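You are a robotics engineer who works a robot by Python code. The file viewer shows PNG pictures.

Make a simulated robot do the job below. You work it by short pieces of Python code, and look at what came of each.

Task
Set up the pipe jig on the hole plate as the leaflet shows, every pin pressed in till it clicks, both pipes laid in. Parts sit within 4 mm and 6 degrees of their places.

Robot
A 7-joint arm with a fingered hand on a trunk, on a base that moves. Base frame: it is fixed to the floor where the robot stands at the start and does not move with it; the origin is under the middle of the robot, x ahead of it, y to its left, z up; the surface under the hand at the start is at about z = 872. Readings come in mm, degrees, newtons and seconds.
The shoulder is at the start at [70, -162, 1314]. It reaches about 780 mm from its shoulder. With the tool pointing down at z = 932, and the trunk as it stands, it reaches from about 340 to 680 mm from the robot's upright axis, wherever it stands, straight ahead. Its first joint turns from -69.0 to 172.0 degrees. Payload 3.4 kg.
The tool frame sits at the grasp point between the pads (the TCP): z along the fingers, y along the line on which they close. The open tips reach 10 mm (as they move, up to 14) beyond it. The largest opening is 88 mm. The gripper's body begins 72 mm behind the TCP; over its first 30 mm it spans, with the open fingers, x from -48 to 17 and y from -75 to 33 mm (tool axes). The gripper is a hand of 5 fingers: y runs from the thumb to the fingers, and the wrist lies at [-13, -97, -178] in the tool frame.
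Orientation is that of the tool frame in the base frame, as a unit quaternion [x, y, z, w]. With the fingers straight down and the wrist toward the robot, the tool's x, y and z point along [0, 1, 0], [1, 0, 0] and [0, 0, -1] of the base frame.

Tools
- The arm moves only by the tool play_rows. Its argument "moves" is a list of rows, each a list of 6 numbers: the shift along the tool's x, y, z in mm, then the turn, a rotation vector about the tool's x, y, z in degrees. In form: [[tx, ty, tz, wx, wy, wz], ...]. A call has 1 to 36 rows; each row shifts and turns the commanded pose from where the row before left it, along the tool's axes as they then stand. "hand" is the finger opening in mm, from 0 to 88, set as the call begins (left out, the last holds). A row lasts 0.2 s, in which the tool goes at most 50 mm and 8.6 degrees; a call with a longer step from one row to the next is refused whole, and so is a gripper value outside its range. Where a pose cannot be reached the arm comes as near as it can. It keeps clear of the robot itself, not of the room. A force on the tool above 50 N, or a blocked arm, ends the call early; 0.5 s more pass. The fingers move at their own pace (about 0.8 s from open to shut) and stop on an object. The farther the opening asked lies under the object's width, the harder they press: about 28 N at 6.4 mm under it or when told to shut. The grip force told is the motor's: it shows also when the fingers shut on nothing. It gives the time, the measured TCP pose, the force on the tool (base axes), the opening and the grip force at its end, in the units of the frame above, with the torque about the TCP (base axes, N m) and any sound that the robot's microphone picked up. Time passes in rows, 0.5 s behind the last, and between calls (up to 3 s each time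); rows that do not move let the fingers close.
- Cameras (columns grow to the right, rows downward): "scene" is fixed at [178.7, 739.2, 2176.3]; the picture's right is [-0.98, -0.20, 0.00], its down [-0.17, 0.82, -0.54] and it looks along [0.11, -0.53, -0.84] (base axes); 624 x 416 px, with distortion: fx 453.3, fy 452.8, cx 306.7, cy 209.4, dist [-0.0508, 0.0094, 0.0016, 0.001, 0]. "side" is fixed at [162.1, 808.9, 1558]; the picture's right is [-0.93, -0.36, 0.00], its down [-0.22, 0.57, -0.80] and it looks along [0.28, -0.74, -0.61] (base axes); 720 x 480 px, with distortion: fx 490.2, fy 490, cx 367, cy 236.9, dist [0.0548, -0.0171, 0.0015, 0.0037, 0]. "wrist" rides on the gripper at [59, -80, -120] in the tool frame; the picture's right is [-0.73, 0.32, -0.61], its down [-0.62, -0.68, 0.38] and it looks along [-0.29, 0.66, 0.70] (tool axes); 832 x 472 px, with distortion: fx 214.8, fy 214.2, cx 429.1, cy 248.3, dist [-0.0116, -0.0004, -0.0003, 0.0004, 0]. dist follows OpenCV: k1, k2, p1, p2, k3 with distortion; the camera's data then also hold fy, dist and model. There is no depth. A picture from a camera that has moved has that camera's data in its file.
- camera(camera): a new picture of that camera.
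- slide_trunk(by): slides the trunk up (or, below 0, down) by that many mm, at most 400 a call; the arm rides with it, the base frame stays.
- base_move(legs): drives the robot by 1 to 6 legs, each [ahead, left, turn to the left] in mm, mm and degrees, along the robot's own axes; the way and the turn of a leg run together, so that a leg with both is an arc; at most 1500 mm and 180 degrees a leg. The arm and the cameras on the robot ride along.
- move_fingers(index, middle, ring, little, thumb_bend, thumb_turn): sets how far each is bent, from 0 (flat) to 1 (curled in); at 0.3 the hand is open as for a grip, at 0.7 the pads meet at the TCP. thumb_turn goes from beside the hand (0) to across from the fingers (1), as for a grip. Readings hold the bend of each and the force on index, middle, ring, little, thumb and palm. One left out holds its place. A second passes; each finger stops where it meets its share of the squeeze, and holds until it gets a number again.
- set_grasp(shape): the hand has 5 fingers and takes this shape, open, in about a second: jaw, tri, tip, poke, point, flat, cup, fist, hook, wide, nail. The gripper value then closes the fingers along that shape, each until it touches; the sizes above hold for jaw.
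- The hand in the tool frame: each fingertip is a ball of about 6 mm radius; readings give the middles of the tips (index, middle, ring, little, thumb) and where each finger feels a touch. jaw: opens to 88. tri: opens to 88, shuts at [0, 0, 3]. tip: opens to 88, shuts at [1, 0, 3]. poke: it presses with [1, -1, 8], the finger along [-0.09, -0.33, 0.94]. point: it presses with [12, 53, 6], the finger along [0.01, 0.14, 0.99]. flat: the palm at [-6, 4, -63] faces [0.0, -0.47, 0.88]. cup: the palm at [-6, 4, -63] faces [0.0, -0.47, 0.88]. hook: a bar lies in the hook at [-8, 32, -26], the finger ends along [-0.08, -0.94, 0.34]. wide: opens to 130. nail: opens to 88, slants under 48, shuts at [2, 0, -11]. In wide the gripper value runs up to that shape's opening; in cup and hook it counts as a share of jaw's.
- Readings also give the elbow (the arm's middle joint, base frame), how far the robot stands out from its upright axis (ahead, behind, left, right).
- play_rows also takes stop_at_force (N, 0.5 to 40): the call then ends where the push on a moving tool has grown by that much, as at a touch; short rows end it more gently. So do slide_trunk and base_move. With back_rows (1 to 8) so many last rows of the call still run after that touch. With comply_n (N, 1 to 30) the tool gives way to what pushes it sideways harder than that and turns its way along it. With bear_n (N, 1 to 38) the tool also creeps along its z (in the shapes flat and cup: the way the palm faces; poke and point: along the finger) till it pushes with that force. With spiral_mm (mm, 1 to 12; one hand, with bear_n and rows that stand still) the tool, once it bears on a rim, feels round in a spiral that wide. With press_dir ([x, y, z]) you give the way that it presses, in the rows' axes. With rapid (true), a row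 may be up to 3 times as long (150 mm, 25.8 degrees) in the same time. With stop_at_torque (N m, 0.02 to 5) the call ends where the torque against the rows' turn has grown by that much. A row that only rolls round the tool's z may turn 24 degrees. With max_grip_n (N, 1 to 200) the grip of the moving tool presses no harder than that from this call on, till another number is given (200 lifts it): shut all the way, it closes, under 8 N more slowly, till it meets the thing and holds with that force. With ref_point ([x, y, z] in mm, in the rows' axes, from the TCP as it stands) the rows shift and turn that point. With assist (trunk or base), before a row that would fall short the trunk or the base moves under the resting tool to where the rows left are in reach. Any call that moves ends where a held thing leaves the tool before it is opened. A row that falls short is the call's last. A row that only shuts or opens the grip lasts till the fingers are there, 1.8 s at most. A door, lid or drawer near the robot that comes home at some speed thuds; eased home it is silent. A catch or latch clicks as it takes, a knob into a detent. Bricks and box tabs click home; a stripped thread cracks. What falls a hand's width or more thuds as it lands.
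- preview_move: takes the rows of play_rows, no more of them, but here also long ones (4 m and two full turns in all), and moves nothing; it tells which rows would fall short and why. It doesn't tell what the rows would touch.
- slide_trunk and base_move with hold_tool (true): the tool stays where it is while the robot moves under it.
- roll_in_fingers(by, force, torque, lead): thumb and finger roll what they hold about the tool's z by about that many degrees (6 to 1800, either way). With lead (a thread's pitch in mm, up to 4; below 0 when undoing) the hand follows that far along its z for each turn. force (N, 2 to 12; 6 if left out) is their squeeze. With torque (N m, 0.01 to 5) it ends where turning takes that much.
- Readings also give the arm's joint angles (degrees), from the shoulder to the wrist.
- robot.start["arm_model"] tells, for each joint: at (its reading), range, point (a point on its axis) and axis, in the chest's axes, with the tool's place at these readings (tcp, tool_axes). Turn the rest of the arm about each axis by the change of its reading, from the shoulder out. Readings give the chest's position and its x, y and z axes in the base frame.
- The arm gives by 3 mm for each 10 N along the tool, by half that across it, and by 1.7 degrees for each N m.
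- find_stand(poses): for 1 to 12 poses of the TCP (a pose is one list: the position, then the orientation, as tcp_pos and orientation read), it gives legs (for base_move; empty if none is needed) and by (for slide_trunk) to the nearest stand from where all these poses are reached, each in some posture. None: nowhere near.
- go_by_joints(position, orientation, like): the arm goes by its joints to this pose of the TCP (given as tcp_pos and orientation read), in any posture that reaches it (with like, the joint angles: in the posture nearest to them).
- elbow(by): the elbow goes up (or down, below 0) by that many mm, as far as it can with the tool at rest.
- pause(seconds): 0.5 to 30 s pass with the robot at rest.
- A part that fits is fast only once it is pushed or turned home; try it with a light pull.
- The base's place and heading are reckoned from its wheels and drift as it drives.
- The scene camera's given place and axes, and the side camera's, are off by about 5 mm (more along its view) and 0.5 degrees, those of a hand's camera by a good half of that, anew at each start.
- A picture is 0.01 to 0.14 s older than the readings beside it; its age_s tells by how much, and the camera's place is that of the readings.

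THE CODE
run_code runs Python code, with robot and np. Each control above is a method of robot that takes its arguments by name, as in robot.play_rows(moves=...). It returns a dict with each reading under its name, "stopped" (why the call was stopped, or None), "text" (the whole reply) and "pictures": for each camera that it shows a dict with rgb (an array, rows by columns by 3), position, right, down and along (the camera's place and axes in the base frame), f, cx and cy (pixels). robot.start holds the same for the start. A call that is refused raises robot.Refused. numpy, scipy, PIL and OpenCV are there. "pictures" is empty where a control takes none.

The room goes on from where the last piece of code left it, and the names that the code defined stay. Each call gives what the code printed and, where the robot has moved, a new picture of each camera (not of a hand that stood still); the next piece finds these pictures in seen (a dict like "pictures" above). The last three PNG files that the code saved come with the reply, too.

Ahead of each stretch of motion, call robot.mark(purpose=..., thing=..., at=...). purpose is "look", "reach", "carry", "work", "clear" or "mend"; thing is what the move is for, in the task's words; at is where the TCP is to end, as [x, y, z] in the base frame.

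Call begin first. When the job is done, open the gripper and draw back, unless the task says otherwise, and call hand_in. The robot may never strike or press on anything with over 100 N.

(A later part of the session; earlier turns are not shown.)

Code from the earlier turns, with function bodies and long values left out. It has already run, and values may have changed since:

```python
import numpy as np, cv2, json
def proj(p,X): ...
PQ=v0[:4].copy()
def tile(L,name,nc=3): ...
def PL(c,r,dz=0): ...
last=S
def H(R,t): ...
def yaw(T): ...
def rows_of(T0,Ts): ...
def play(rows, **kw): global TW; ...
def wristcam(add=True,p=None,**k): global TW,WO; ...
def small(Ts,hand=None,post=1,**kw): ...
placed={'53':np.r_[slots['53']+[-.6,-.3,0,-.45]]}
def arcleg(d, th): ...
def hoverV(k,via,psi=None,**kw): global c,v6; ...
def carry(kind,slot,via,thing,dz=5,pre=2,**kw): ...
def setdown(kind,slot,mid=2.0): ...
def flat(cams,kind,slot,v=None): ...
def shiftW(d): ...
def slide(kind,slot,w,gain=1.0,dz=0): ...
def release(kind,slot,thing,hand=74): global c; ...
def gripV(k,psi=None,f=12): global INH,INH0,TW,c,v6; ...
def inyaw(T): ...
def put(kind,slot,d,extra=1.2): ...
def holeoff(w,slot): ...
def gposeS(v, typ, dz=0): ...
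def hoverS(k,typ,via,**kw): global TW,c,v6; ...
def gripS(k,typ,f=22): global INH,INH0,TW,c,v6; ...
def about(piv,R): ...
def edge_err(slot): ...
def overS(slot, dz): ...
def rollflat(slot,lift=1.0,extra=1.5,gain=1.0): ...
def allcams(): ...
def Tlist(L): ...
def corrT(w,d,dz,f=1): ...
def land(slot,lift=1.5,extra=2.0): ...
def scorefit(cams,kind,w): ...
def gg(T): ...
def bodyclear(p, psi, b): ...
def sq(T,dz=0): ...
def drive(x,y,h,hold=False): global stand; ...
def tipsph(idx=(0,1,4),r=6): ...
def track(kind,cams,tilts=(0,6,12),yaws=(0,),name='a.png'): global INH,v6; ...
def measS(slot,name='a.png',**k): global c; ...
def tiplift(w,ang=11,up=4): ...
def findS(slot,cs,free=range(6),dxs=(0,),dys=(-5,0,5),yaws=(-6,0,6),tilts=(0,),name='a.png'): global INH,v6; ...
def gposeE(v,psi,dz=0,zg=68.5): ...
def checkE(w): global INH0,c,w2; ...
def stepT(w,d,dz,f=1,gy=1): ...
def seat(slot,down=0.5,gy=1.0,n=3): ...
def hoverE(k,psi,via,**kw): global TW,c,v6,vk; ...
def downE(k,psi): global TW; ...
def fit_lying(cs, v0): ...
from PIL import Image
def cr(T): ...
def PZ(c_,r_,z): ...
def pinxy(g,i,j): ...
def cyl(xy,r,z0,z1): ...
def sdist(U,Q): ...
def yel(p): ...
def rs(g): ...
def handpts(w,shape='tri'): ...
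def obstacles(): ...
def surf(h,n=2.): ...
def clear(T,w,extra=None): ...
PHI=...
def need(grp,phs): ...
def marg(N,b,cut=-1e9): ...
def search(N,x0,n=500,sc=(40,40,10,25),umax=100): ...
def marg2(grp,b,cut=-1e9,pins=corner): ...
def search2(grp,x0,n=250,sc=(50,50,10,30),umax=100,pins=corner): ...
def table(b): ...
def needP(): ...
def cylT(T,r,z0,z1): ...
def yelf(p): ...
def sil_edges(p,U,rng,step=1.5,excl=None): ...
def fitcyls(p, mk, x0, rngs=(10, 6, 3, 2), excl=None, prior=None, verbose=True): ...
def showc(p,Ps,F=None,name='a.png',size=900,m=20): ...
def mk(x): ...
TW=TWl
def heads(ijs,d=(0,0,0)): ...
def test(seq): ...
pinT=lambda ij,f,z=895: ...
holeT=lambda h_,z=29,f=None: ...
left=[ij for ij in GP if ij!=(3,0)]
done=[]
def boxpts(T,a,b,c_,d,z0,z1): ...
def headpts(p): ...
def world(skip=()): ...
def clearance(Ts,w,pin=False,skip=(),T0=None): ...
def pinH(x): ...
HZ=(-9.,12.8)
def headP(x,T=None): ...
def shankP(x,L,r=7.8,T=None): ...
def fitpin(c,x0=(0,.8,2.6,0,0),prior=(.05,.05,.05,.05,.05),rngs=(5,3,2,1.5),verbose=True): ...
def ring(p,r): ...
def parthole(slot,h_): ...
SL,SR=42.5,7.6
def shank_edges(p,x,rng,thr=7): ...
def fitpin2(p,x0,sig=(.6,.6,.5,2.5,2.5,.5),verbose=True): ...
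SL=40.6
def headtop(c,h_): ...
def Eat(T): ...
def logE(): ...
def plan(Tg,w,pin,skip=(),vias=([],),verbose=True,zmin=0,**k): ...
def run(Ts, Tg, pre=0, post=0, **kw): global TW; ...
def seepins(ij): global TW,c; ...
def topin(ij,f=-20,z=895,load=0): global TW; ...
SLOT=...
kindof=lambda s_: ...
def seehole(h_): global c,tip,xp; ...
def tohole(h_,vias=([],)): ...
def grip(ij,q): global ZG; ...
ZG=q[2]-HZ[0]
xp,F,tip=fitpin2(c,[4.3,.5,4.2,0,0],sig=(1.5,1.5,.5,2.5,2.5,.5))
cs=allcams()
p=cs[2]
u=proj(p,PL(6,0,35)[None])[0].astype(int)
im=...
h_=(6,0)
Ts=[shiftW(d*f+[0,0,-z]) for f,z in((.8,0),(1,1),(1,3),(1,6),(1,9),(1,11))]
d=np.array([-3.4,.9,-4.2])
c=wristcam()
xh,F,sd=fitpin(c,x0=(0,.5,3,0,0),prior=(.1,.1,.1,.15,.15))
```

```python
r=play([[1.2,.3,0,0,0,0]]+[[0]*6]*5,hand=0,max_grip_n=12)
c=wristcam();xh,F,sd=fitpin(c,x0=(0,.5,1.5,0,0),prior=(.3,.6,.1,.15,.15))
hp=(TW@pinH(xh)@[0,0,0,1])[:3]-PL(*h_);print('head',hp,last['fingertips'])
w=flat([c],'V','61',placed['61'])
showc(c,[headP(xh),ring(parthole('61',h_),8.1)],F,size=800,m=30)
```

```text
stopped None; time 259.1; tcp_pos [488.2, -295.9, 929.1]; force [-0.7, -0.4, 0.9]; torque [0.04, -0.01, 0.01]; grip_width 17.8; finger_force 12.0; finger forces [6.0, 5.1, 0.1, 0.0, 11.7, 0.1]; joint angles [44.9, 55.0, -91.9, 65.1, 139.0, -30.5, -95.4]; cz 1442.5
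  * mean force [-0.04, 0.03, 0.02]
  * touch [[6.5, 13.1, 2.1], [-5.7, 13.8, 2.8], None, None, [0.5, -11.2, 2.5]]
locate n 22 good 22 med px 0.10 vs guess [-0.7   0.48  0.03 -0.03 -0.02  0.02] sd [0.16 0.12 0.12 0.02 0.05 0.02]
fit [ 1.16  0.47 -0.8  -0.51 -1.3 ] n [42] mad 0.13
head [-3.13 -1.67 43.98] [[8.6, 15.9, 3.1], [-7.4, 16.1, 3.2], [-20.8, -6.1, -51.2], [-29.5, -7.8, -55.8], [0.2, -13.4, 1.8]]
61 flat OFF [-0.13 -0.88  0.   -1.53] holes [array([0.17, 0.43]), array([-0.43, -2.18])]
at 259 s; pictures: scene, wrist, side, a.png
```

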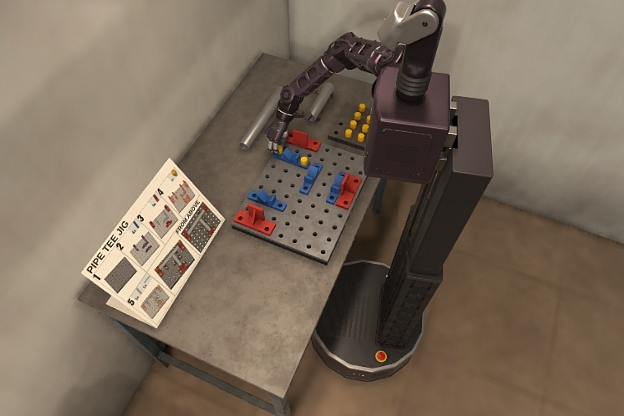

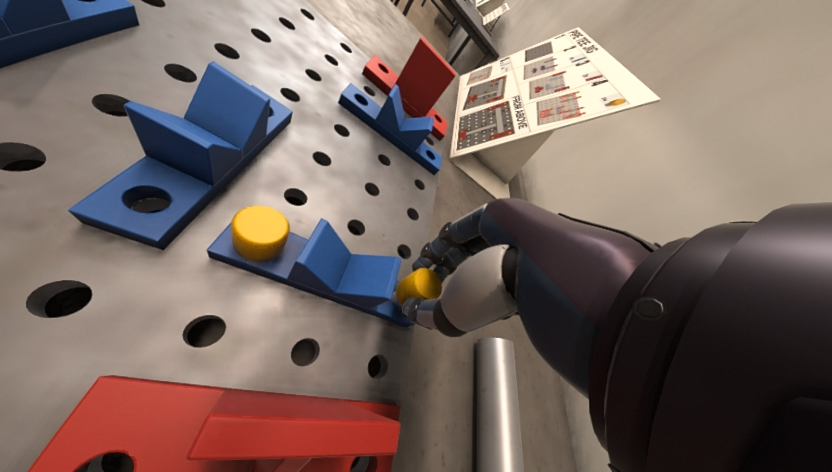

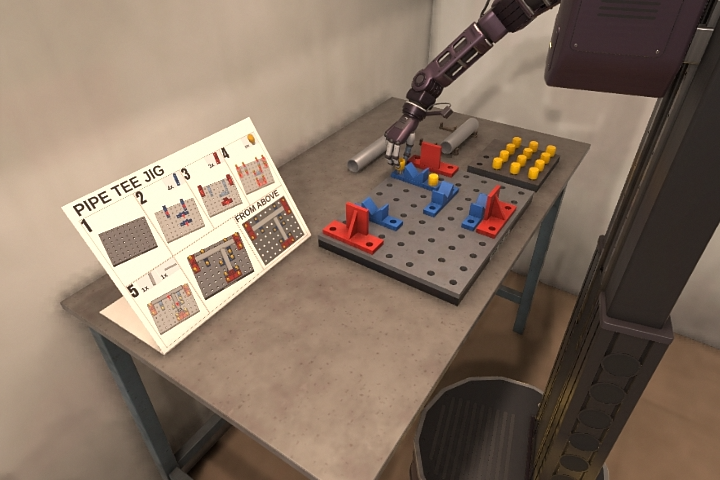

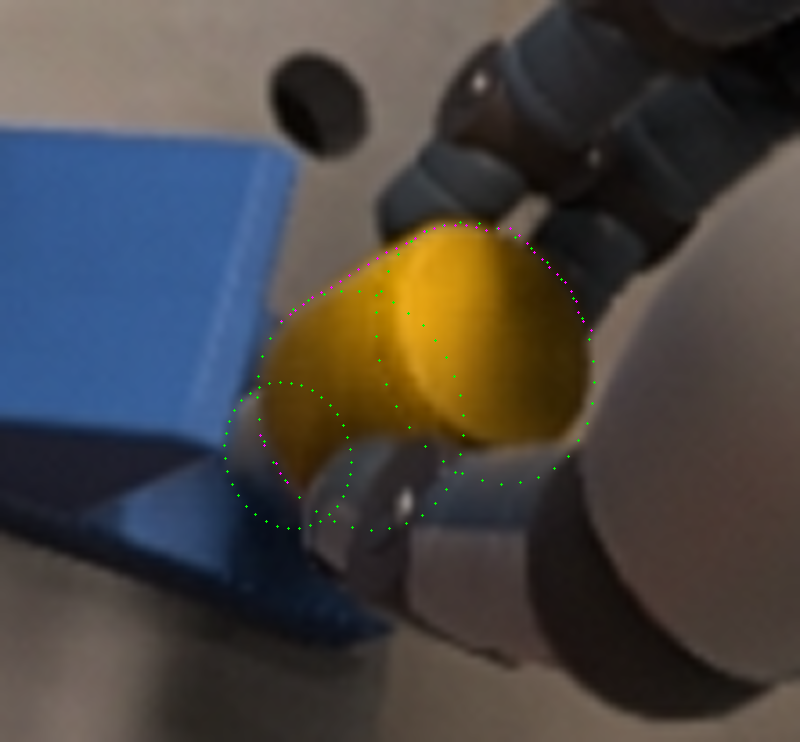

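```python
robot.mark(purpose='work',thing='pin',at=holeT(h_,28)[:3,3].round().tolist())
d=np.array([1.6,3.3,-.5])
r=small([shiftW(d*f) for f in(.4,.75,1)],post=2)
def look():
    global c,xh
    c=wristcam();s_=SLOT[h_];ft=np.array(last['fingertips']);yc=(ft[0,1]+ft[1,1])/4+ft[4,1]/2+1.6;xc=(ft[0,0]+ft[1,0]+ft[4,0])/3
    xh,F,sd=fitpin(c,x0=(xc,yc,2,0,0),prior=(.4,.8,.05,.15,.15))
    print('TCP',TW[:3,3]-PL(*h_),'head',(TW@pinH(xh)@[0,0,0,1])[:3]-PL(*h_),'pin by fingers %.1f %.1f'%(xc,yc))
    w=flat([c],kindof(s_),s_,placed[s_]);placed[s_]=w
    showc(c,[headP(xh),ring(parthole(s_,h_),8.1)],F,size=700,m=30,name='b.png')
look()
```

```text
stopped None; time 260.2; tcp_pos [489.6, -292.7, 929.7]; force [-0.5, -0.9, 0.3]; torque [-0.04, 0.01, 0.01]; grip_width 17.3; finger_force 12.0; finger forces [6.0, 5.0, 0.0, 0.0, 12.7, 0.0]; joint angles [45.2, 54.7, -92.3, 65.3, 138.5, -30.1, -94.6]; cz 1442.6
  * mean force [-0.88, -1.27, 1.13]
  * touch [[6.0, 11.1, 3.2], [-5.9, 11.9, 3.2], None, None, [0.4, -11.5, 2.9]]
locate n 22 good 22 med px 0.12 vs guess [ 0.12 -0.33 -0.43 -0.04  0.   -0.03] sd [0.16 0.12 0.13 0.02 0.05 0.03]
fit [ 0.83  1.07 -0.08  1.34 -0.51] n [46] mad 0.12
TCP [-0.91  0.66 43.17] head [-1.16  1.99 43.24] pin by fingers 0.1 1.7
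61 flat OFF [ 0.35 -0.68  0.   -1.3 ] holes [array([0.6 , 0.43]), array([ 0.09, -1.79])]
at 260 s; pictures: scene, wrist, side, b.png
```

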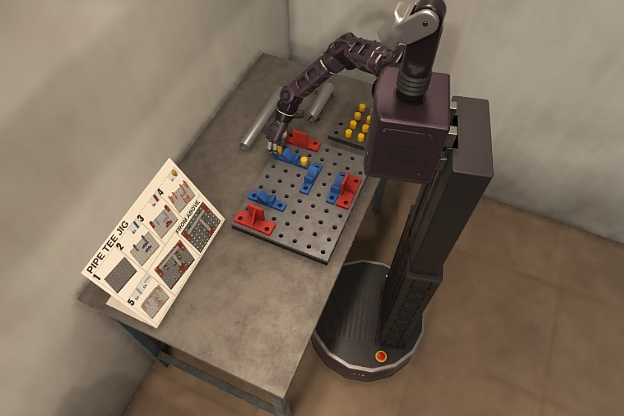

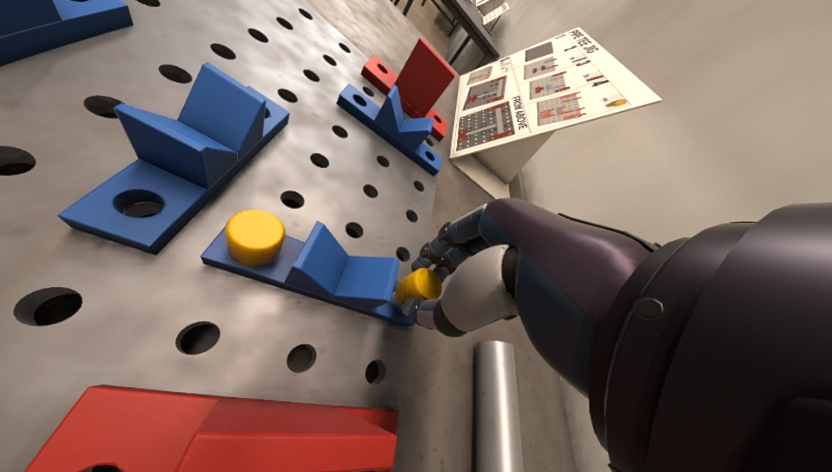

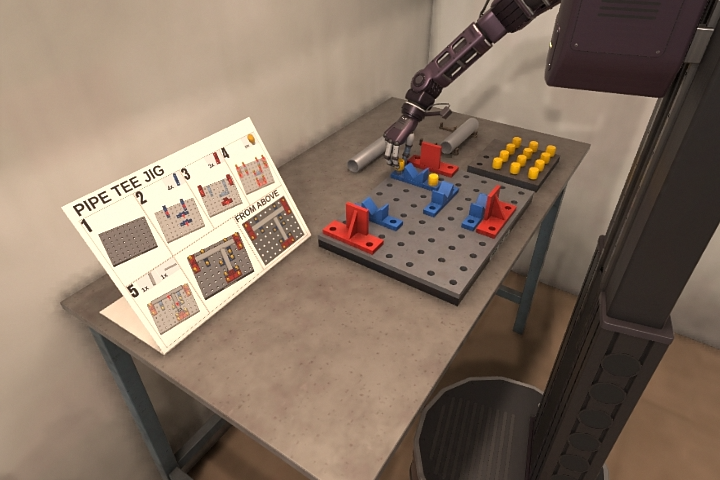

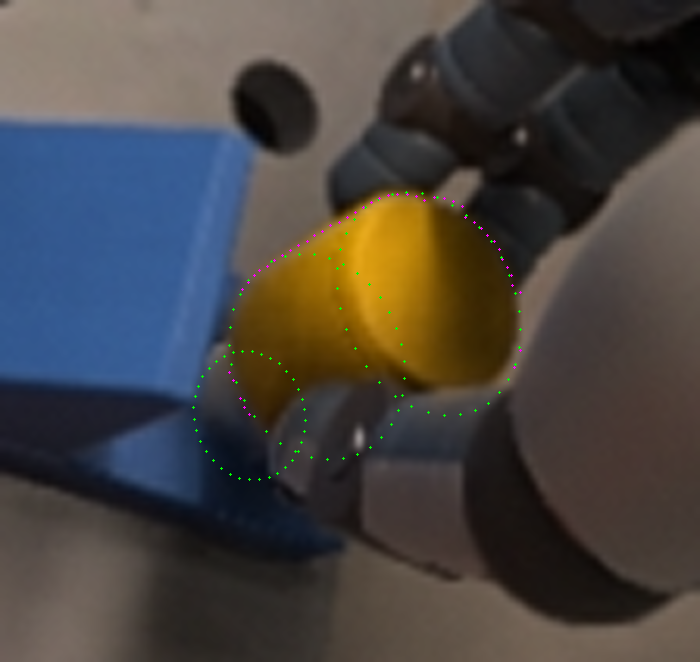

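```python
r=play([[0]*6]*6,bear_n=12)
look()
```

```text
stopped None; time 261.9; tcp_pos [489.5, -293.1, 923.7]; force [0.6, -2.3, 9.1]; torque [-0.03, 0.05, 0.05]; grip_width 17.4; finger_force 12.2; finger forces [6.2, 5.7, 0.0, 0.0, 14.3, 0.1]; joint angles [43.9, 53.5, -90.9, 63.1, 139.1, -30.8, -96.2]; cz 1441.7
  * mean force [-0.37, -1.56, 6.24]
  * touch [[6.7, 12.7, 3.0], [-6.1, 11.9, 3.4], None, None, [0.1, -11.1, 3.3]]
  (pose from readings) [-0.53 -1.   -3.86]
locate n 21 good 21 med px 0.12 vs guess [-1.21  0.05  2.01 -0.02 -0.02 -0.05] sd [0.15 0.12 0.12 0.03 0.05 0.02]
fit [ 0.45  1.22 -0.56  0.82 -0.3 ] n [42] mad 0.20
TCP [-1.26  0.5  37.12] head [-1.11  1.8  37.68] pin by fingers -0.1 1.7
61 flat OFF [ 0.34 -0.71  0.   -1.27] holes [array([0.58, 0.37]), array([ 0.09, -1.79])]
at 262 s; pictures: scene, wrist, side, b.png
```

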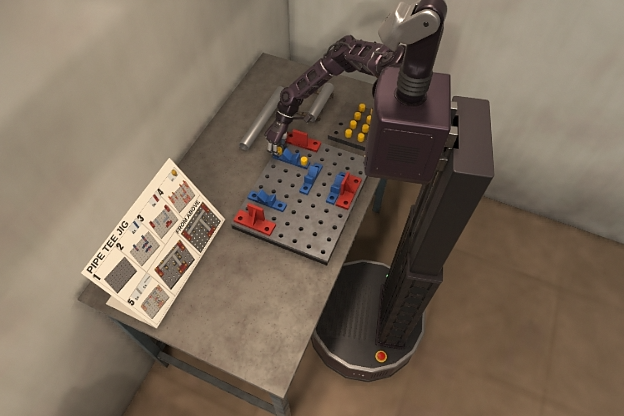

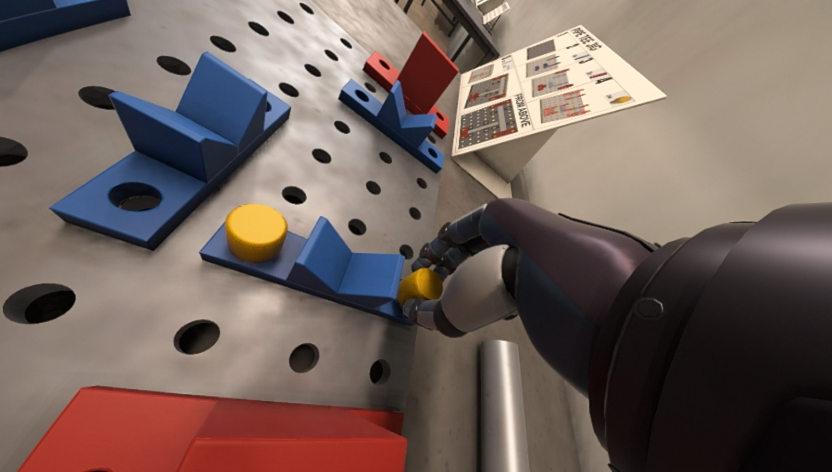

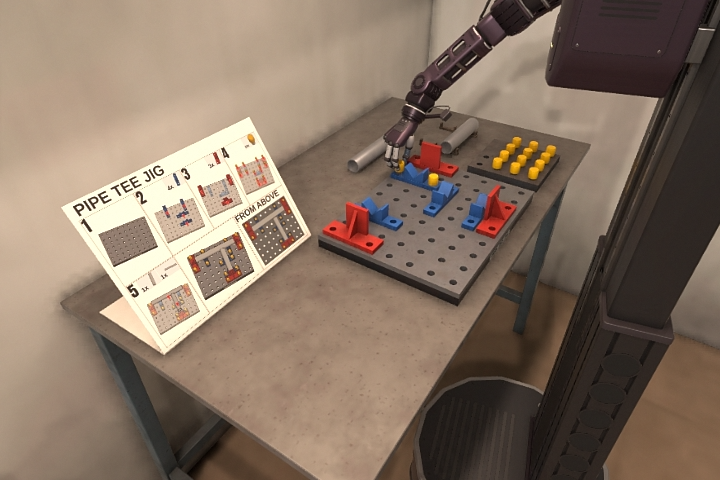

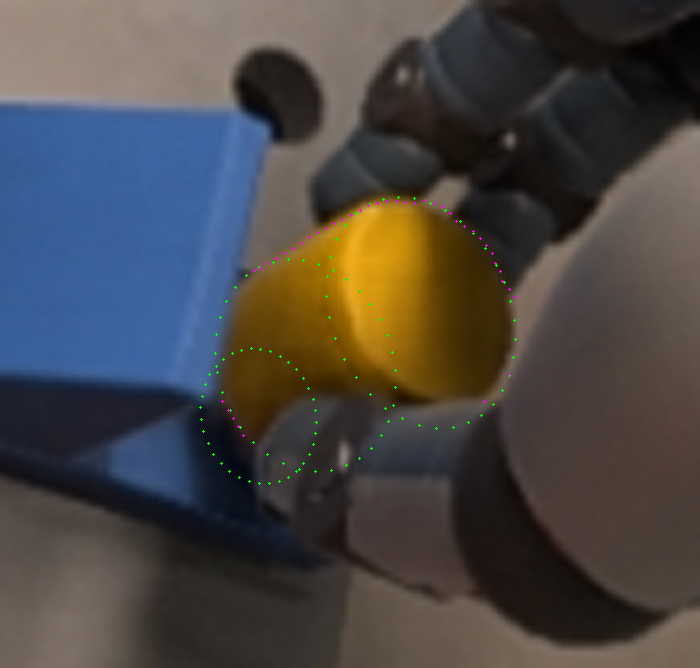

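```python
d=np.array([.9,-1.4,0])
Ts=[shiftW(d*f+[0,0,-z]) for f,z in((.6,3),(1,7),(1,11),(1,14.5),(1,17),(1,17))]
r=small(Ts,post=0,stop_at_force=19,max_grip_n=20)
look();print(headtop(c,h_))
```

```text
stopped None; time 263.3; tcp_pos [490.6, -293.7, 910.8]; force [-2.8, -4.0, 20.9]; torque [-0.02, 0.04, -0.01]; grip_width 17.3; finger_force 19.8; finger forces [10.6, 10.0, 0.1, 0.0, 24.0, 0.0]; joint angles [41.6, 50.7, -88.2, 57.6, 140.3, -32.9, -99.5]; cz 1441.3
  * touch [[5.8, 10.6, 3.6], [-4.5, 11.0, 2.3], None, None, [0.2, -11.8, 1.9]]
  * heard snap
locate n 17 good 17 med px 0.12 vs guess [ 2.82 -2.2  -2.87  0.03  0.21 -0.01] sd [0.17 0.12 0.11 0.03 0.06 0.03]
fit [ 0.54  0.86 -1.21 -2.58  0.97] n [30] mad 0.17
TCP [ 0.16 -0.28 25.01] head [ 0.08  0.74 26.21] pin by fingers 0.2 1.0
61 flat OFF [0.18 0.53 0.   0.13] holes [array([0.15, 0.42]), array([0.2 , 0.64])]
(array([35.3, 12.8]), 30)
at 263 s; pictures: scene, wrist, side, b.png
```

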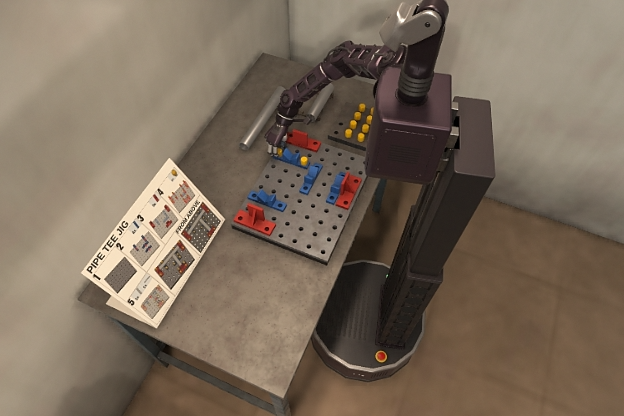

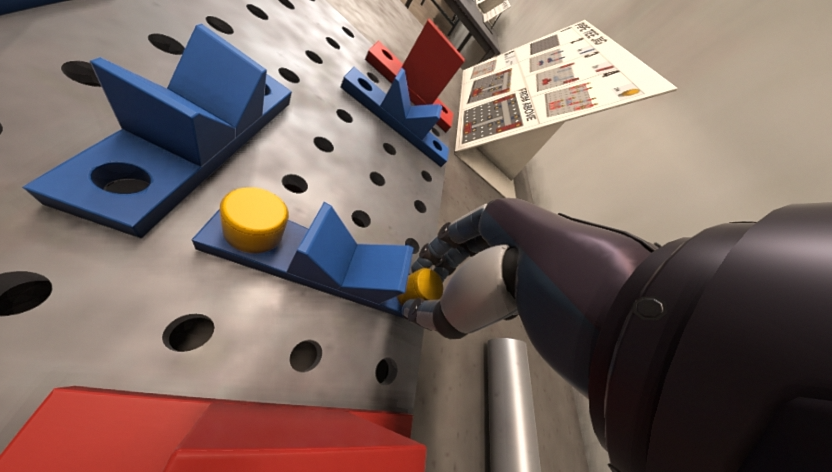

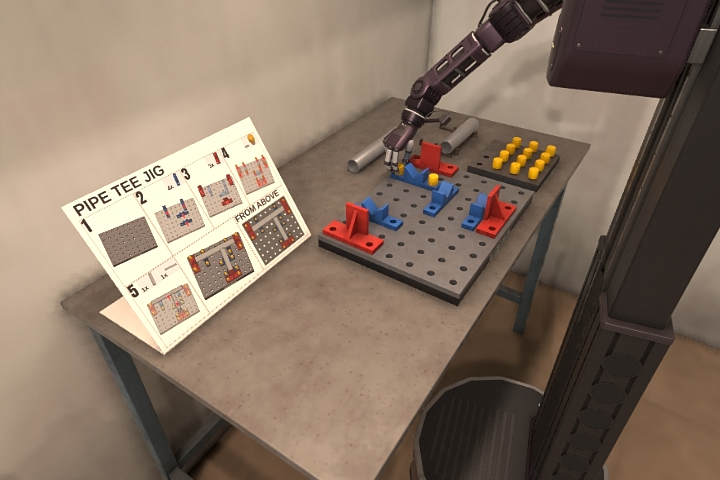

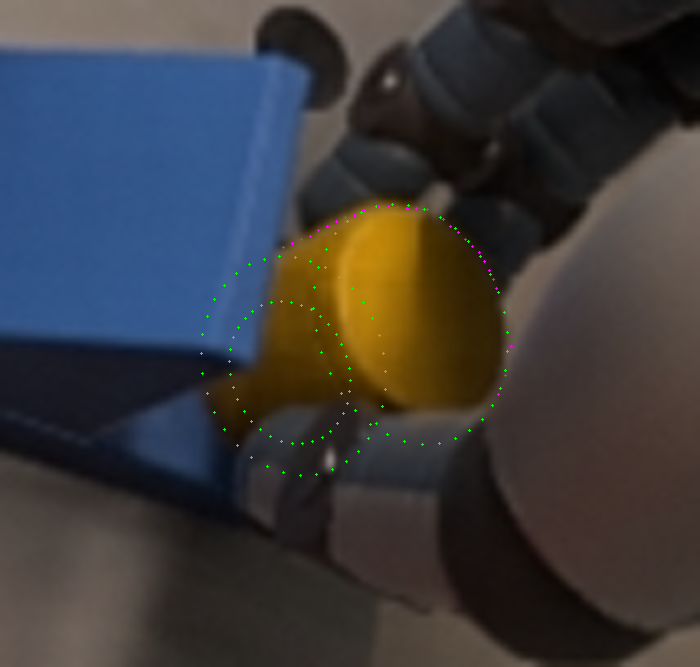

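```python
def tug():
    r=play([[0,0,-d,0,0,0] for d in(4.5,4.5,2.5)]+[[0]*6]);return r
def grip(ij,q):
    global ZG
    d=q-[.1,.7,-6]
    if np.linalg.norm(d[:2])<1.3: d[:2]=0
    if abs(d[2])<2.2: d[2]=0
    rows=[np.r_[d*.85,0,0,0]]+[[0]*6]*5 if d.any() else [[0]*6]*3
    r=play(rows,hand=0,max_grip_n=10)
    if min(r['finger forces'][i] for i in(0,1,4))<1.5: r=play([[0]*6]*2)
    ff=r['finger forces'];assert 14<r['grip_width']<23 and min(ff[0],ff[1],ff[4])>1.2,('bad grip',r['grip_width'],ff)
    q=seepins(ij);print('gripped',q);ZG=q[2]-HZ[0];left.remove(ij)
def choose(ij,hn):
    f0=yaw(TW)+12.14;f1=PHI[hn]
    for f in sorted((75,60,45,30,15,0,-20,-40),key=lambda f:abs(f-f0)+abs(f-f1)+.05*abs(f-(f0+f1)/2)):
        Tg=pinT(ij,f)
        if clearance([Tg],37,False,(ij,),T0=Tg)[0,0]<3: continue
        ok=all(test([shiftW([0,0,60]),pinT(ij,g,965),pinT(ij,g,890),pinT(ij,g,975),holeT(hn,100),holeT(hn,18)])[1] is None for g in(f,f+8))
        if ok: print('pick at',f);return f
    raise RuntimeError('no pick')
def fetch(ij,hn):
    global c
    c=wristcam(verbose=False);print('head top',headtop(c,h_));assert last['force'][2]<-1.5,'pull not felt'
    done.append(h_);logE()
    f=choose(ij,hn)
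    robot.mark(purpose='clear',thing='pin',at=(TW[:3,3]+[0,0,40]).round().tolist())
    q=topin(ij,f,z=894.5,load=last['force'][2]);assert np.linalg.norm(q[:2])<5
    grip(ij,q)
tug()
fetch((2,0),(8,0))
```

```text
stopped None; time 264.1; tcp_pos [491.1, -295.0, 912.7]; force [0.3, -2.2, -0.1]; torque [-0.02, 0.01, -0.04]; grip_width 16.2; finger_force 19.7; finger forces [9.4, 8.8, 0.0, 0.0, 18.5, 0.0]; joint angles [42.1, 52.0, -88.9, 60.1, 139.2, -31.9, -97.7]; cz 1441.9
  * touch [[7.5, 10.8, 3.2], [-5.1, 11.3, 2.8], None, None, [0.4, -11.8, 3.0]]
  (pose from readings) [ 0.19 -2.28 -8.5 ]
head top (array([34.9, 12.7]), 30)
Traceback (most recent call last):
  File "code146", line 30, in <module>
    fetch((2,0),(8,0))
    ~~~~~^^^^^^^^^^^^^
  File "code146", line 23, in fetch
    c=wristcam(verbose=False);print('head top',headtop(c,h_));assert last['force'][2]<-1.5,'pull not felt'
                                                                     ^^^^^^^^^^^^^^^^^^^^^
AssertionError: pull not felt
at 264 s; pictures: scene, wrist, side
```

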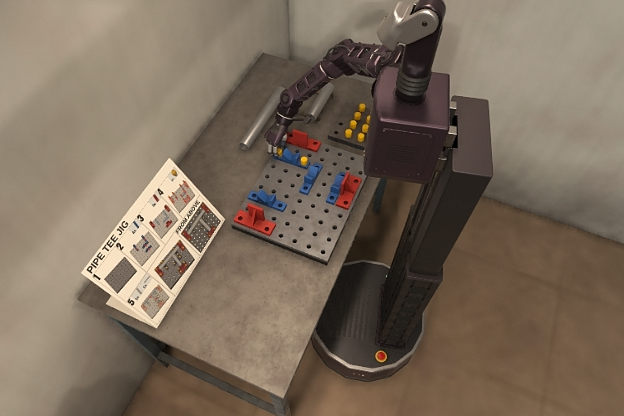

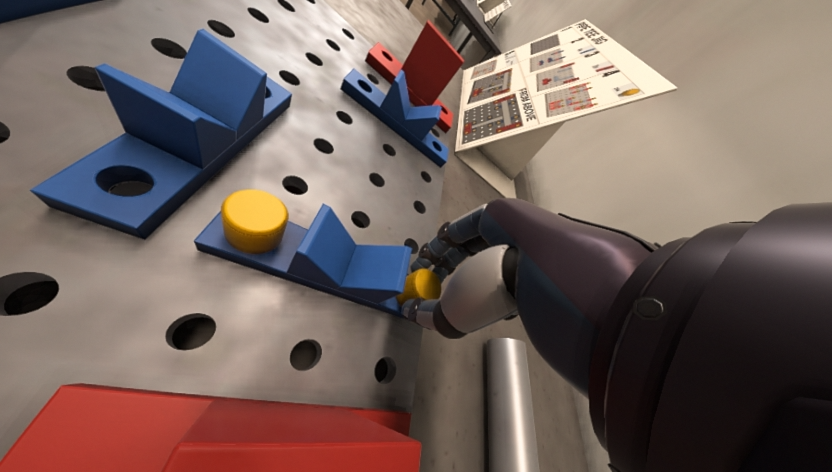

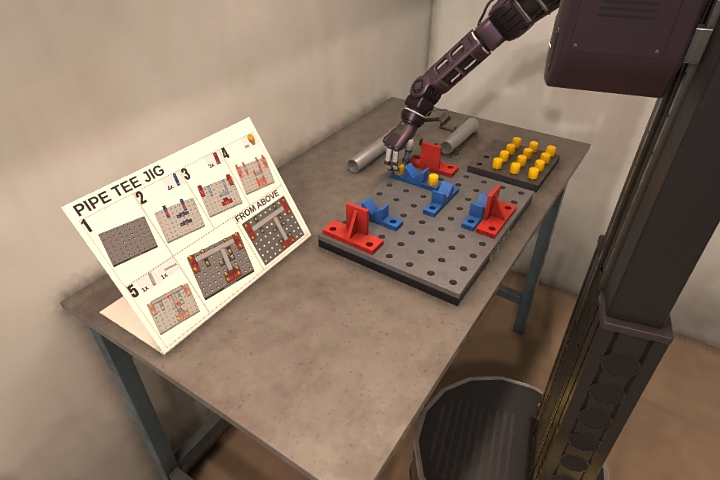

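```python
def fetch(ij,hn):
    global c
    if last['force'][2]>-2: play([[0,0,-(5+last['force'][2])*.55,0,0,0],[0]*6,[0]*6])
    c=wristcam(verbose=False);ht=headtop(c,h_);print('head top',ht);assert last['force'][2]<-1.5 and ht[0][0]<37,'pull not felt'
    done.append(h_);logE()
    f=choose(ij,hn)
    robot.mark(purpose='clear',thing='pin',at=(TW[:3,3]+[0,0,40]).round().tolist())
    q=topin(ij,f,z=894.5,load=last['force'][2]);assert np.linalg.norm(q[:2])<5
    grip(ij,q)
fetch((2,0),(8,0))
```

```text
stopped None; time 264.8; tcp_pos [490.2, -294.2, 912.6]; force [-0.7, -2.5, -2.2]; torque [0.0, 0.01, 0.0]; grip_width 16.0; finger_force 19.8; finger forces [9.0, 8.2, 0.0, 0.0, 17.8, 0.0]; joint angles [42.3, 52.2, -89.0, 60.7, 138.8, -31.7, -97.3]; cz 1442.4
  * mean force [-0.53, -1.98, -1.41]
  * touch [[6.8, 10.6, 3.3], [-4.1, 11.3, 3.4], None, None, [0.8, -12.0, 2.7]]
head top (array([34.9, 13. ]), 28)
pick at 60
plan rows 14 z 983 (0.14, 0.9) via 0 ends clear 8 8
stopped None; time 270.2; tcp_pos [255.1, -454.2, 898.0]; force [0.0, 0.7, 0.3]; torque [-0.01, 0.04, 0.02]; grip_width 38.8; finger_force 0.1; finger forces [0.0, 0.1, 0.0, 0.1, 0.0, 0.0]; joint angles [-31.2, 59.0, -12.8, 62.9, 140.3, -43.0, -121.5]; cz 1442.9
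hand off plan [-0.4  0.   2.4] r 12.4 n [104, 133, 80] mad 0.20
pin top in tool [-0.21  0.96 -3.51]
stopped None; time 271.9; tcp_pos [256.3, -453.1, 897.5]; force [-0.1, 0.1, -0.5]; torque [0.05, 0.0, -0.01]; grip_width 17.2; finger_force 6.9; finger forces [4.0, 2.1, 0.0, 0.0, 6.3, 0.1]; joint angles [-30.6, 58.7, -13.1, 62.3, 140.0, -43.3, -121.6]; cz 1442.9
  * mean force [0.09, 0.05, 0.27]
  * touch [[6.7, 11.0, 4.0], [-6.3, 10.6, 3.3], None, None, [0.4, -12.2, 3.1]]
hand off plan [ 0.6 -0.1  0.6] r 12.4 n [98, 135, 59] mad 0.21
gripped [ 0.24  0.65 -5.01]
at 272 s; pictures: scene, wrist, side, a.png
```

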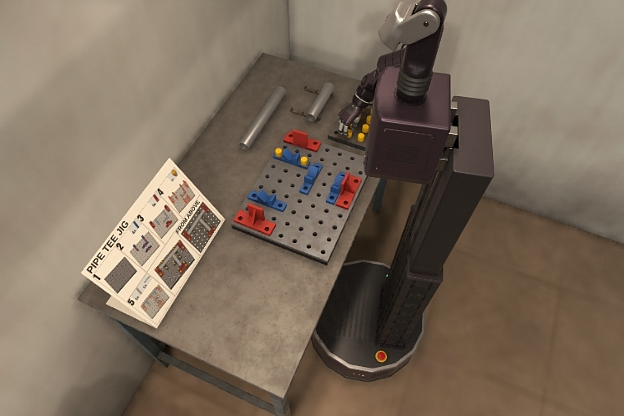

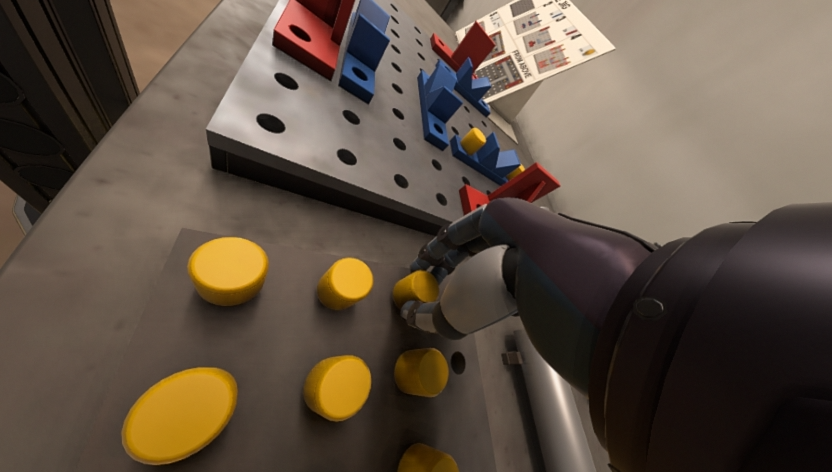

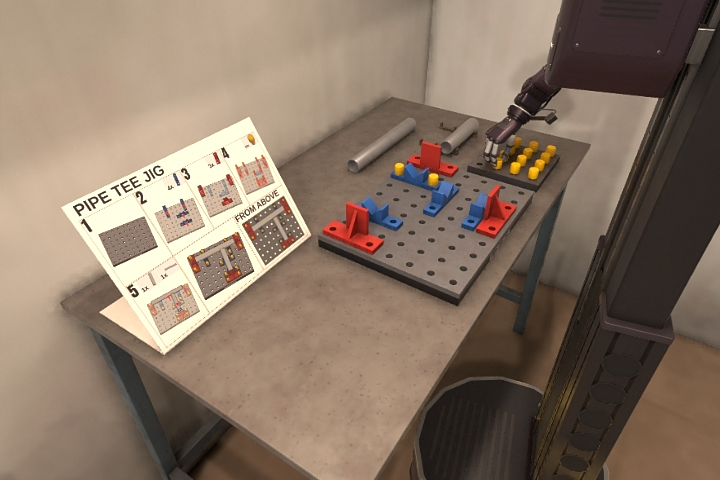

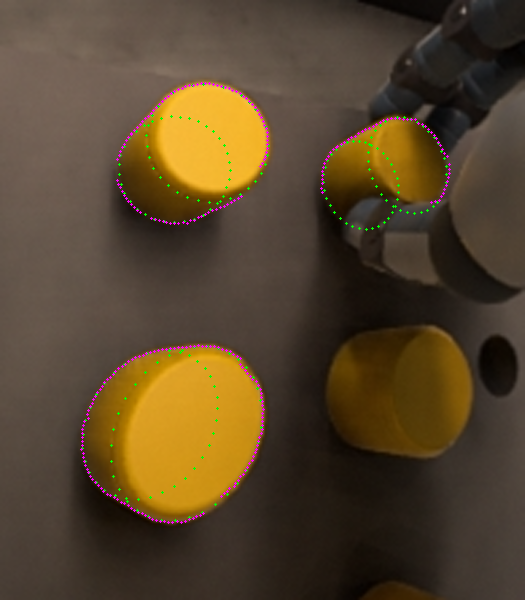

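```python
def tohole(h,vias=([],)):
    global h_
    h_=h
    Tg=H(np.eye(3),np.r_[(parthole(SLOT[h_],h_)-PL(*h_))[:2]*.7,0])@holeT(h_,60.5+ZG)@H(np.eye(3),[0,-.6,0])
    robot.mark(purpose='carry',thing='pin',at=holeT(h_)[:3,3].round().tolist())
    run(plan(Tg,22,True,vias=vias),Tg,post=1)
    print(last['fingertips'][0:2],last['fingertips'][4])
    return seehole(h_)
d=tohole((8,0),vias=([],[PL(9.2,1.2)],[PL(9.4,.8)]))
```

```text
plan rows 11 z 963 (0.14, 0.9) via 0 ends clear 12 22
stopped None; time 274.4; tcp_pos [468.6, -390.3, 950.5]; force [0.0, 0.6, -1.5]; torque [-0.03, -0.02, 0.0]; grip_width 15.9; finger_force 9.6; finger forces [6.3, 3.6, 0.1, 0.0, 9.2, 0.0]; joint angles [8.0, 60.7, -37.3, 71.9, 105.3, -30.0, -60.3]; cz 1440.9
  * touch [[6.3, 10.1, 4.1], [-4.6, 9.9, 3.7], None, None, [-0.2, -13.0, 3.0]]
[[7.4, 13.5, 3.4], [-6.5, 13.9, 3.1]] [0.3, -17.5, 3.6]
locate n 12 good 12 med px 0.09 vs guess [-0.21 -1.22  1.41  0.41 -0.2   0.1 ] sd [0.24 0.24 0.17 0.04 0.07 0.05]
81 flat OFF [-1.01 -1.44  0.    1.08] holes [array([-1.2 , -2.36]), array([-0.82, -0.51])]
pin [ 0.43  0.25  4.23 -0.92 -2.08  0.18] n 64 30 tip in tool [-1.04  0.9  44.8 ]
tip - part hole [2.34 2.64 6.79] part hole - plate hole [-0.82 -0.51] TCP - hole [ 0.2  2.2 63.8]
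at 274 s; pictures: scene, wrist, side, b.png
```

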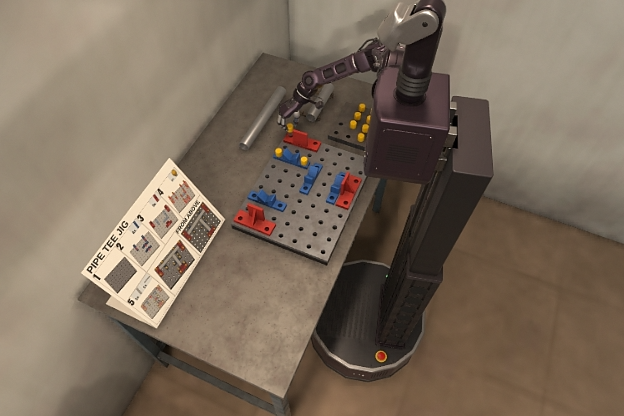

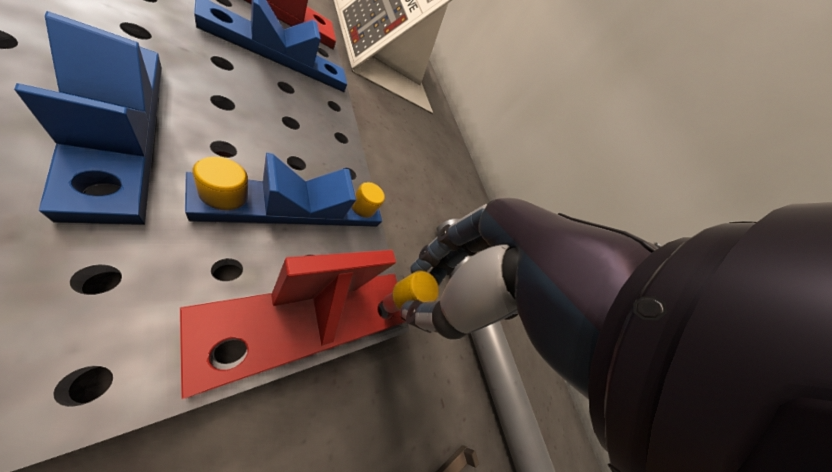

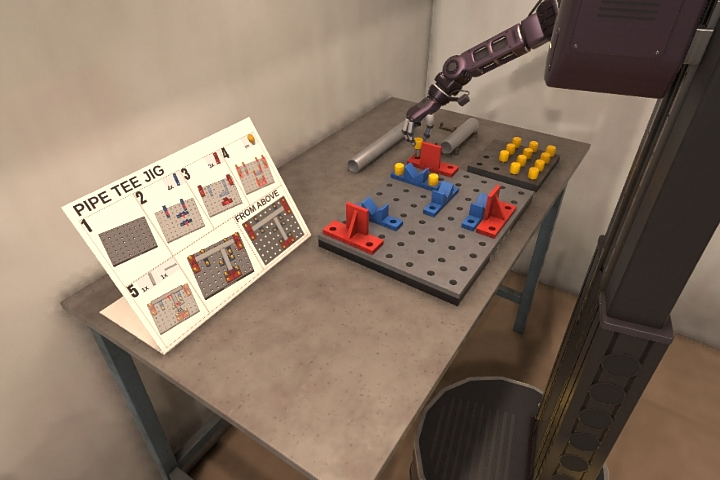

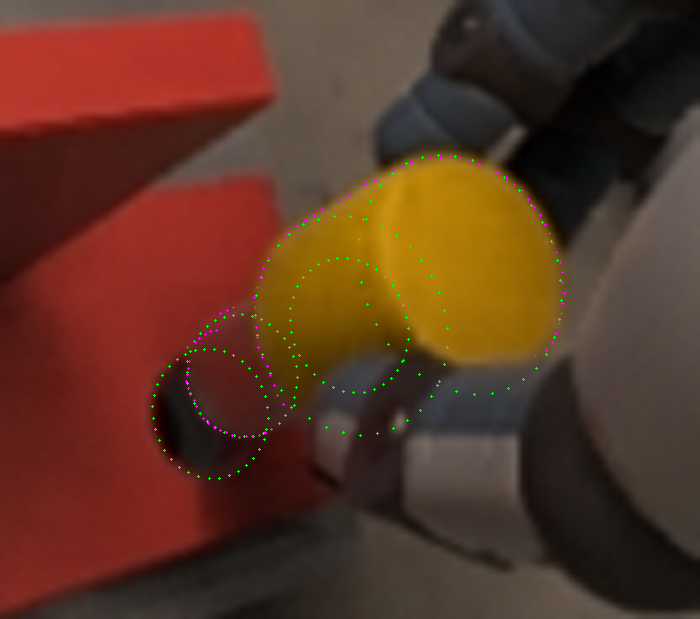

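```python
SL=38.8;LT=40.6
def insert(share=.75):
    global c,xp,tip
    xp,F,tip=fitpin2(c,[.2,.5,ZG,0,0],sig=(1,.7,.4,2,2,.5))
    ph=parthole(SLOT[h_],h_);goal=PL(*h_)+(ph-PL(*h_))*share;tw=(TW@np.r_[tip,1])[:3]
    d=np.r_[(goal-tw)[:2],0];zt=TW[2,3]-ZG-LT-PQ[2];print('aim',d,'tip height %.1f'%zt)
    assert np.linalg.norm(d)<7 and abs(xp[0])<2.5 and zt>13
    if np.linalg.norm(d)<.7: d*=0
    robot.mark(purpose='work',thing='pin',at=holeT(h_,28)[:3,3].round().tolist())
    a=max(zt-15,0);D=zt-3.5
    Ts=[shiftW(d*f+[0,0,-z]) for f,z in((.75,a*.45),(1,a),(1,a+(D-a)*.25),(1,a+(D-a)*.62),(1,D))]
    r=small(Ts,post=0,stop_at_force=4)
    assert not r['stopped'] and abs(r['force'][2])<3.5,'snag'
    c=wristcam(verbose=False);ft=np.array(last['fingertips'])
    hp=(TW@[xp[0],xp[1],0,1])[:3]-PL(*h_);print('head over hole',hp)
    return hp
def press(hp,over=0):
    d=np.r_[-hp[:2],0]
    if np.linalg.norm(d)<1: d*=0
    D=TW[2,3]-PQ[2]-(26+ZG-10.5)+over;n=int(np.ceil((D-3)/4.8))
    Ts=[shiftW(d*min(1,(i+1)/2)+[0,0,-(D-3)*(i+1)/n]) for i in range(n)]+[shiftW(d+[0,0,-D])]*2
    r=small(Ts,post=0,stop_at_force=27,max_grip_n=20)
    assert 'snap' in str(r.get('heard')),'no click'
    play([[0,0,-x_,0,0,0] for x_ in np.array([.36,.36,.28])*(max(r['force'][2],0)+6)*.53]+[[0]*6])
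hp=insert()
press(hp)
```

```text
pin [ 0.47  0.23  4.06  0.26 -1.13  0.1 ] n 64 29 tip in tool [-0.3   0.05 42.85]
aim [-1.01 -2.65  0.  ] tip height 19.2
stopped None; time 275.8; tcp_pos [467.4, -392.7, 933.9]; force [0.7, 1.1, 2.1]; torque [0.02, -0.05, -0.03]; grip_width 15.9; finger_force 10.2; finger forces [7.0, 3.7, 0.0, 0.0, 9.2, 0.0]; joint angles [8.0, 57.6, -35.6, 67.0, 107.1, -31.4, -65.8]; cz 1441.0
  * touch [[6.3, 9.8, 3.6], [-5.3, 10.1, 3.4], None, None, [-0.1, -12.9, 3.1]]
head over hole [-0.94 -1.09 47.85]
stopped None; time 277.7; tcp_pos [470.1, -392.4, 913.6]; force [-2.3, 2.4, 17.7]; torque [-0.02, 0.09, -0.02]; grip_width 15.1; finger_force 20.2; finger forces [13.4, 10.4, 0.0, 0.1, 22.5, 0.0]; joint angles [9.7, 52.2, -33.7, 58.8, 108.4, -33.8, -73.1]; cz 1440.5
  * touch [[5.0, 10.3, 4.6], [-5.5, 10.4, 3.8], None, None, [0.9, -12.5, 3.0]]
  * heard snap
  (pose from readings) [-0.5  -1.28  8.73]
stopped None; time 279.0; tcp_pos [467.9, -392.8, 915.9]; force [-0.6, 1.1, -7.6]; torque [0.02, -0.02, 0.0]; grip_width 13.9; finger_force 20.5; finger forces [11.4, 9.3, 0.0, 0.1, 18.5, 0.0]; joint angles [9.7, 54.3, -36.6, 61.5, 109.4, -31.8, -71.0]; cz 1442.1
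  * touch [[5.1, 11.0, 4.3], [-4.8, 10.0, 4.5], None, None, [0.4, -13.0, 2.6]]
  (pose from readings) [ -2.13  -0.34 -10.26]
at 279 s; pictures: scene, wrist, side
```

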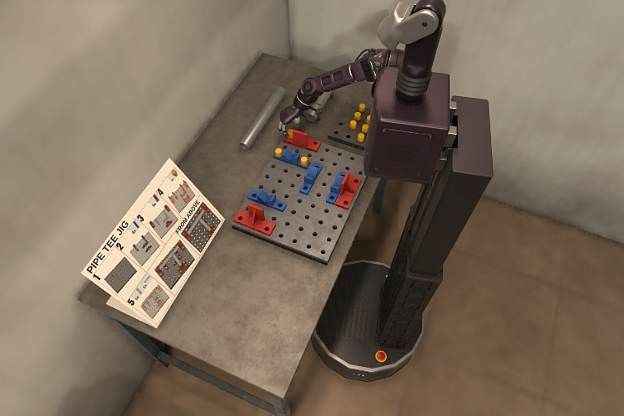

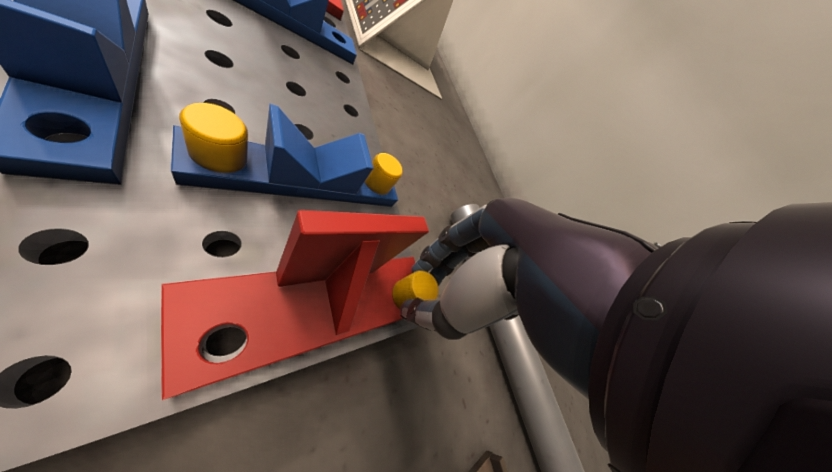

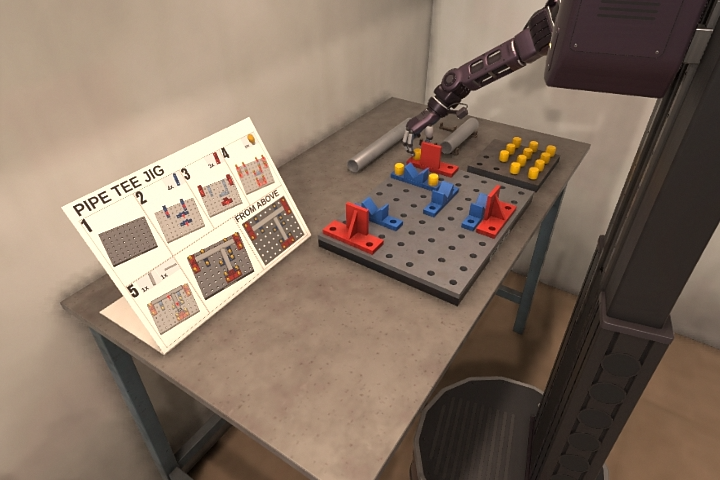

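```python
def fetch(ij,hn):
    global c
    if last['force'][2]>-2: play([[0,0,-(5+last['force'][2])*.55,0,0,0],[0]*6,[0]*6])
    c=wristcam(verbose=False);ht=headtop(c,h_);print('head top',ht);assert last['force'][2]<-1.5 and ht[0][0]<37.2,'pull not felt'
    done.append(h_);logE()
    f=choose(ij,hn)
    robot.mark(purpose='clear',thing='pin',at=(TW[:3,3]+[0,0,40]).round().tolist())
    q=topin(ij,f,z=893.2,load=last['force'][2]);assert np.linalg.norm(q[:2])<5
    grip(ij,q)
fetch((1,0),(2,2))
d=tohole((2,2),vias=([],[PL(5,4)]))
```

```text
head top (array([34.5, 12.1]), 61)
pick at 60
plan rows 13 z 980 (0.14, 0.9) via 0 ends clear 10 8
stopped None; time 283.7; tcp_pos [207.9, -442.3, 894.9]; force [0.7, -0.3, 0.1]; torque [0.0, 0.05, 0.0]; grip_width 38.8; finger_force 0.0; finger forces [0.0, 0.0, 0.0, 0.0, 0.0, 0.0]; joint angles [-41.3, 45.9, 10.9, 67.4, 117.6, -50.2, -115.3]; cz 1441.8
hand off plan [ 0.3  0.9 -0.9] r 12.4 n [106, 142, 78] mad 0.25
pin top in tool [-0.31 -0.14 -8.07]
stopped None; time 285.4; tcp_pos [208.0, -442.2, 894.9]; force [0.5, 0.0, -0.4]; torque [0.04, -0.02, -0.01]; grip_width 18.8; finger_force 7.8; finger forces [4.1, 2.8, 0.0, 0.0, 6.8, 0.1]; joint angles [-41.3, 45.9, 10.8, 67.5, 117.6, -50.1, -115.2]; cz 1441.7
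  * mean force [-0.13, 0.11, 0.0]
  * touch [[6.0, 10.3, 3.0], [-6.1, 10.1, 3.0], None, None, [-0.2, -13.1, 2.2]]
hand off plan [0.  0.2 0. ] r 12.4 n [105, 137, 61] mad 0.22
gripped [-0.38 -0.29 -8.07]
plan rows 17 z 984 (0.14, 0.9) via 1 ends clear 10 14
stopped None; time 289.2; tcp_pos [438.9, -79.2, 942.6]; force [-0.5, 0.5, -1.6]; torque [0.05, 0.03, -0.01]; grip_width 16.0; finger_force 9.6; finger forces [5.6, 4.9, 0.1, 0.1, 9.8, 0.1]; joint angles [7.3, 25.0, -29.9, 92.6, 54.2, -62.6, -54.2]; cz 1441.5
  * touch [[5.7, 9.7, 3.3], [-5.2, 9.3, 3.3], None, None, [-0.3, -13.0, 2.7]]
[[6.9, 12.6, 4.5], [-6.9, 12.7, 3.3]] [-0.2, -16.7, 2.5]
locate n 19 good 19 med px 0.10 vs guess [-1.21  2.31  4.7  -0.33  0.02 -0.01] sd [0.21 0.15 0.12 0.04 0.06 0.03]
21 flat OFF [-0.17 -0.13  0.   -0.42] holes [array([-0.09,  0.23]), array([-0.25, -0.48])]
pin [-0.23 -0.5   1.27 -0.11 -0.07  0.43] n 59 27 tip in tool [-0.28 -0.42 40.06]
tip - part hole [ 2.78 -1.48  4.11] part hole - plate hole [-0.09  0.23] TCP - hole [ 2.47 -0.59 56.37]
at 289 s; pictures: scene, wrist, side, a.png, b.png
```

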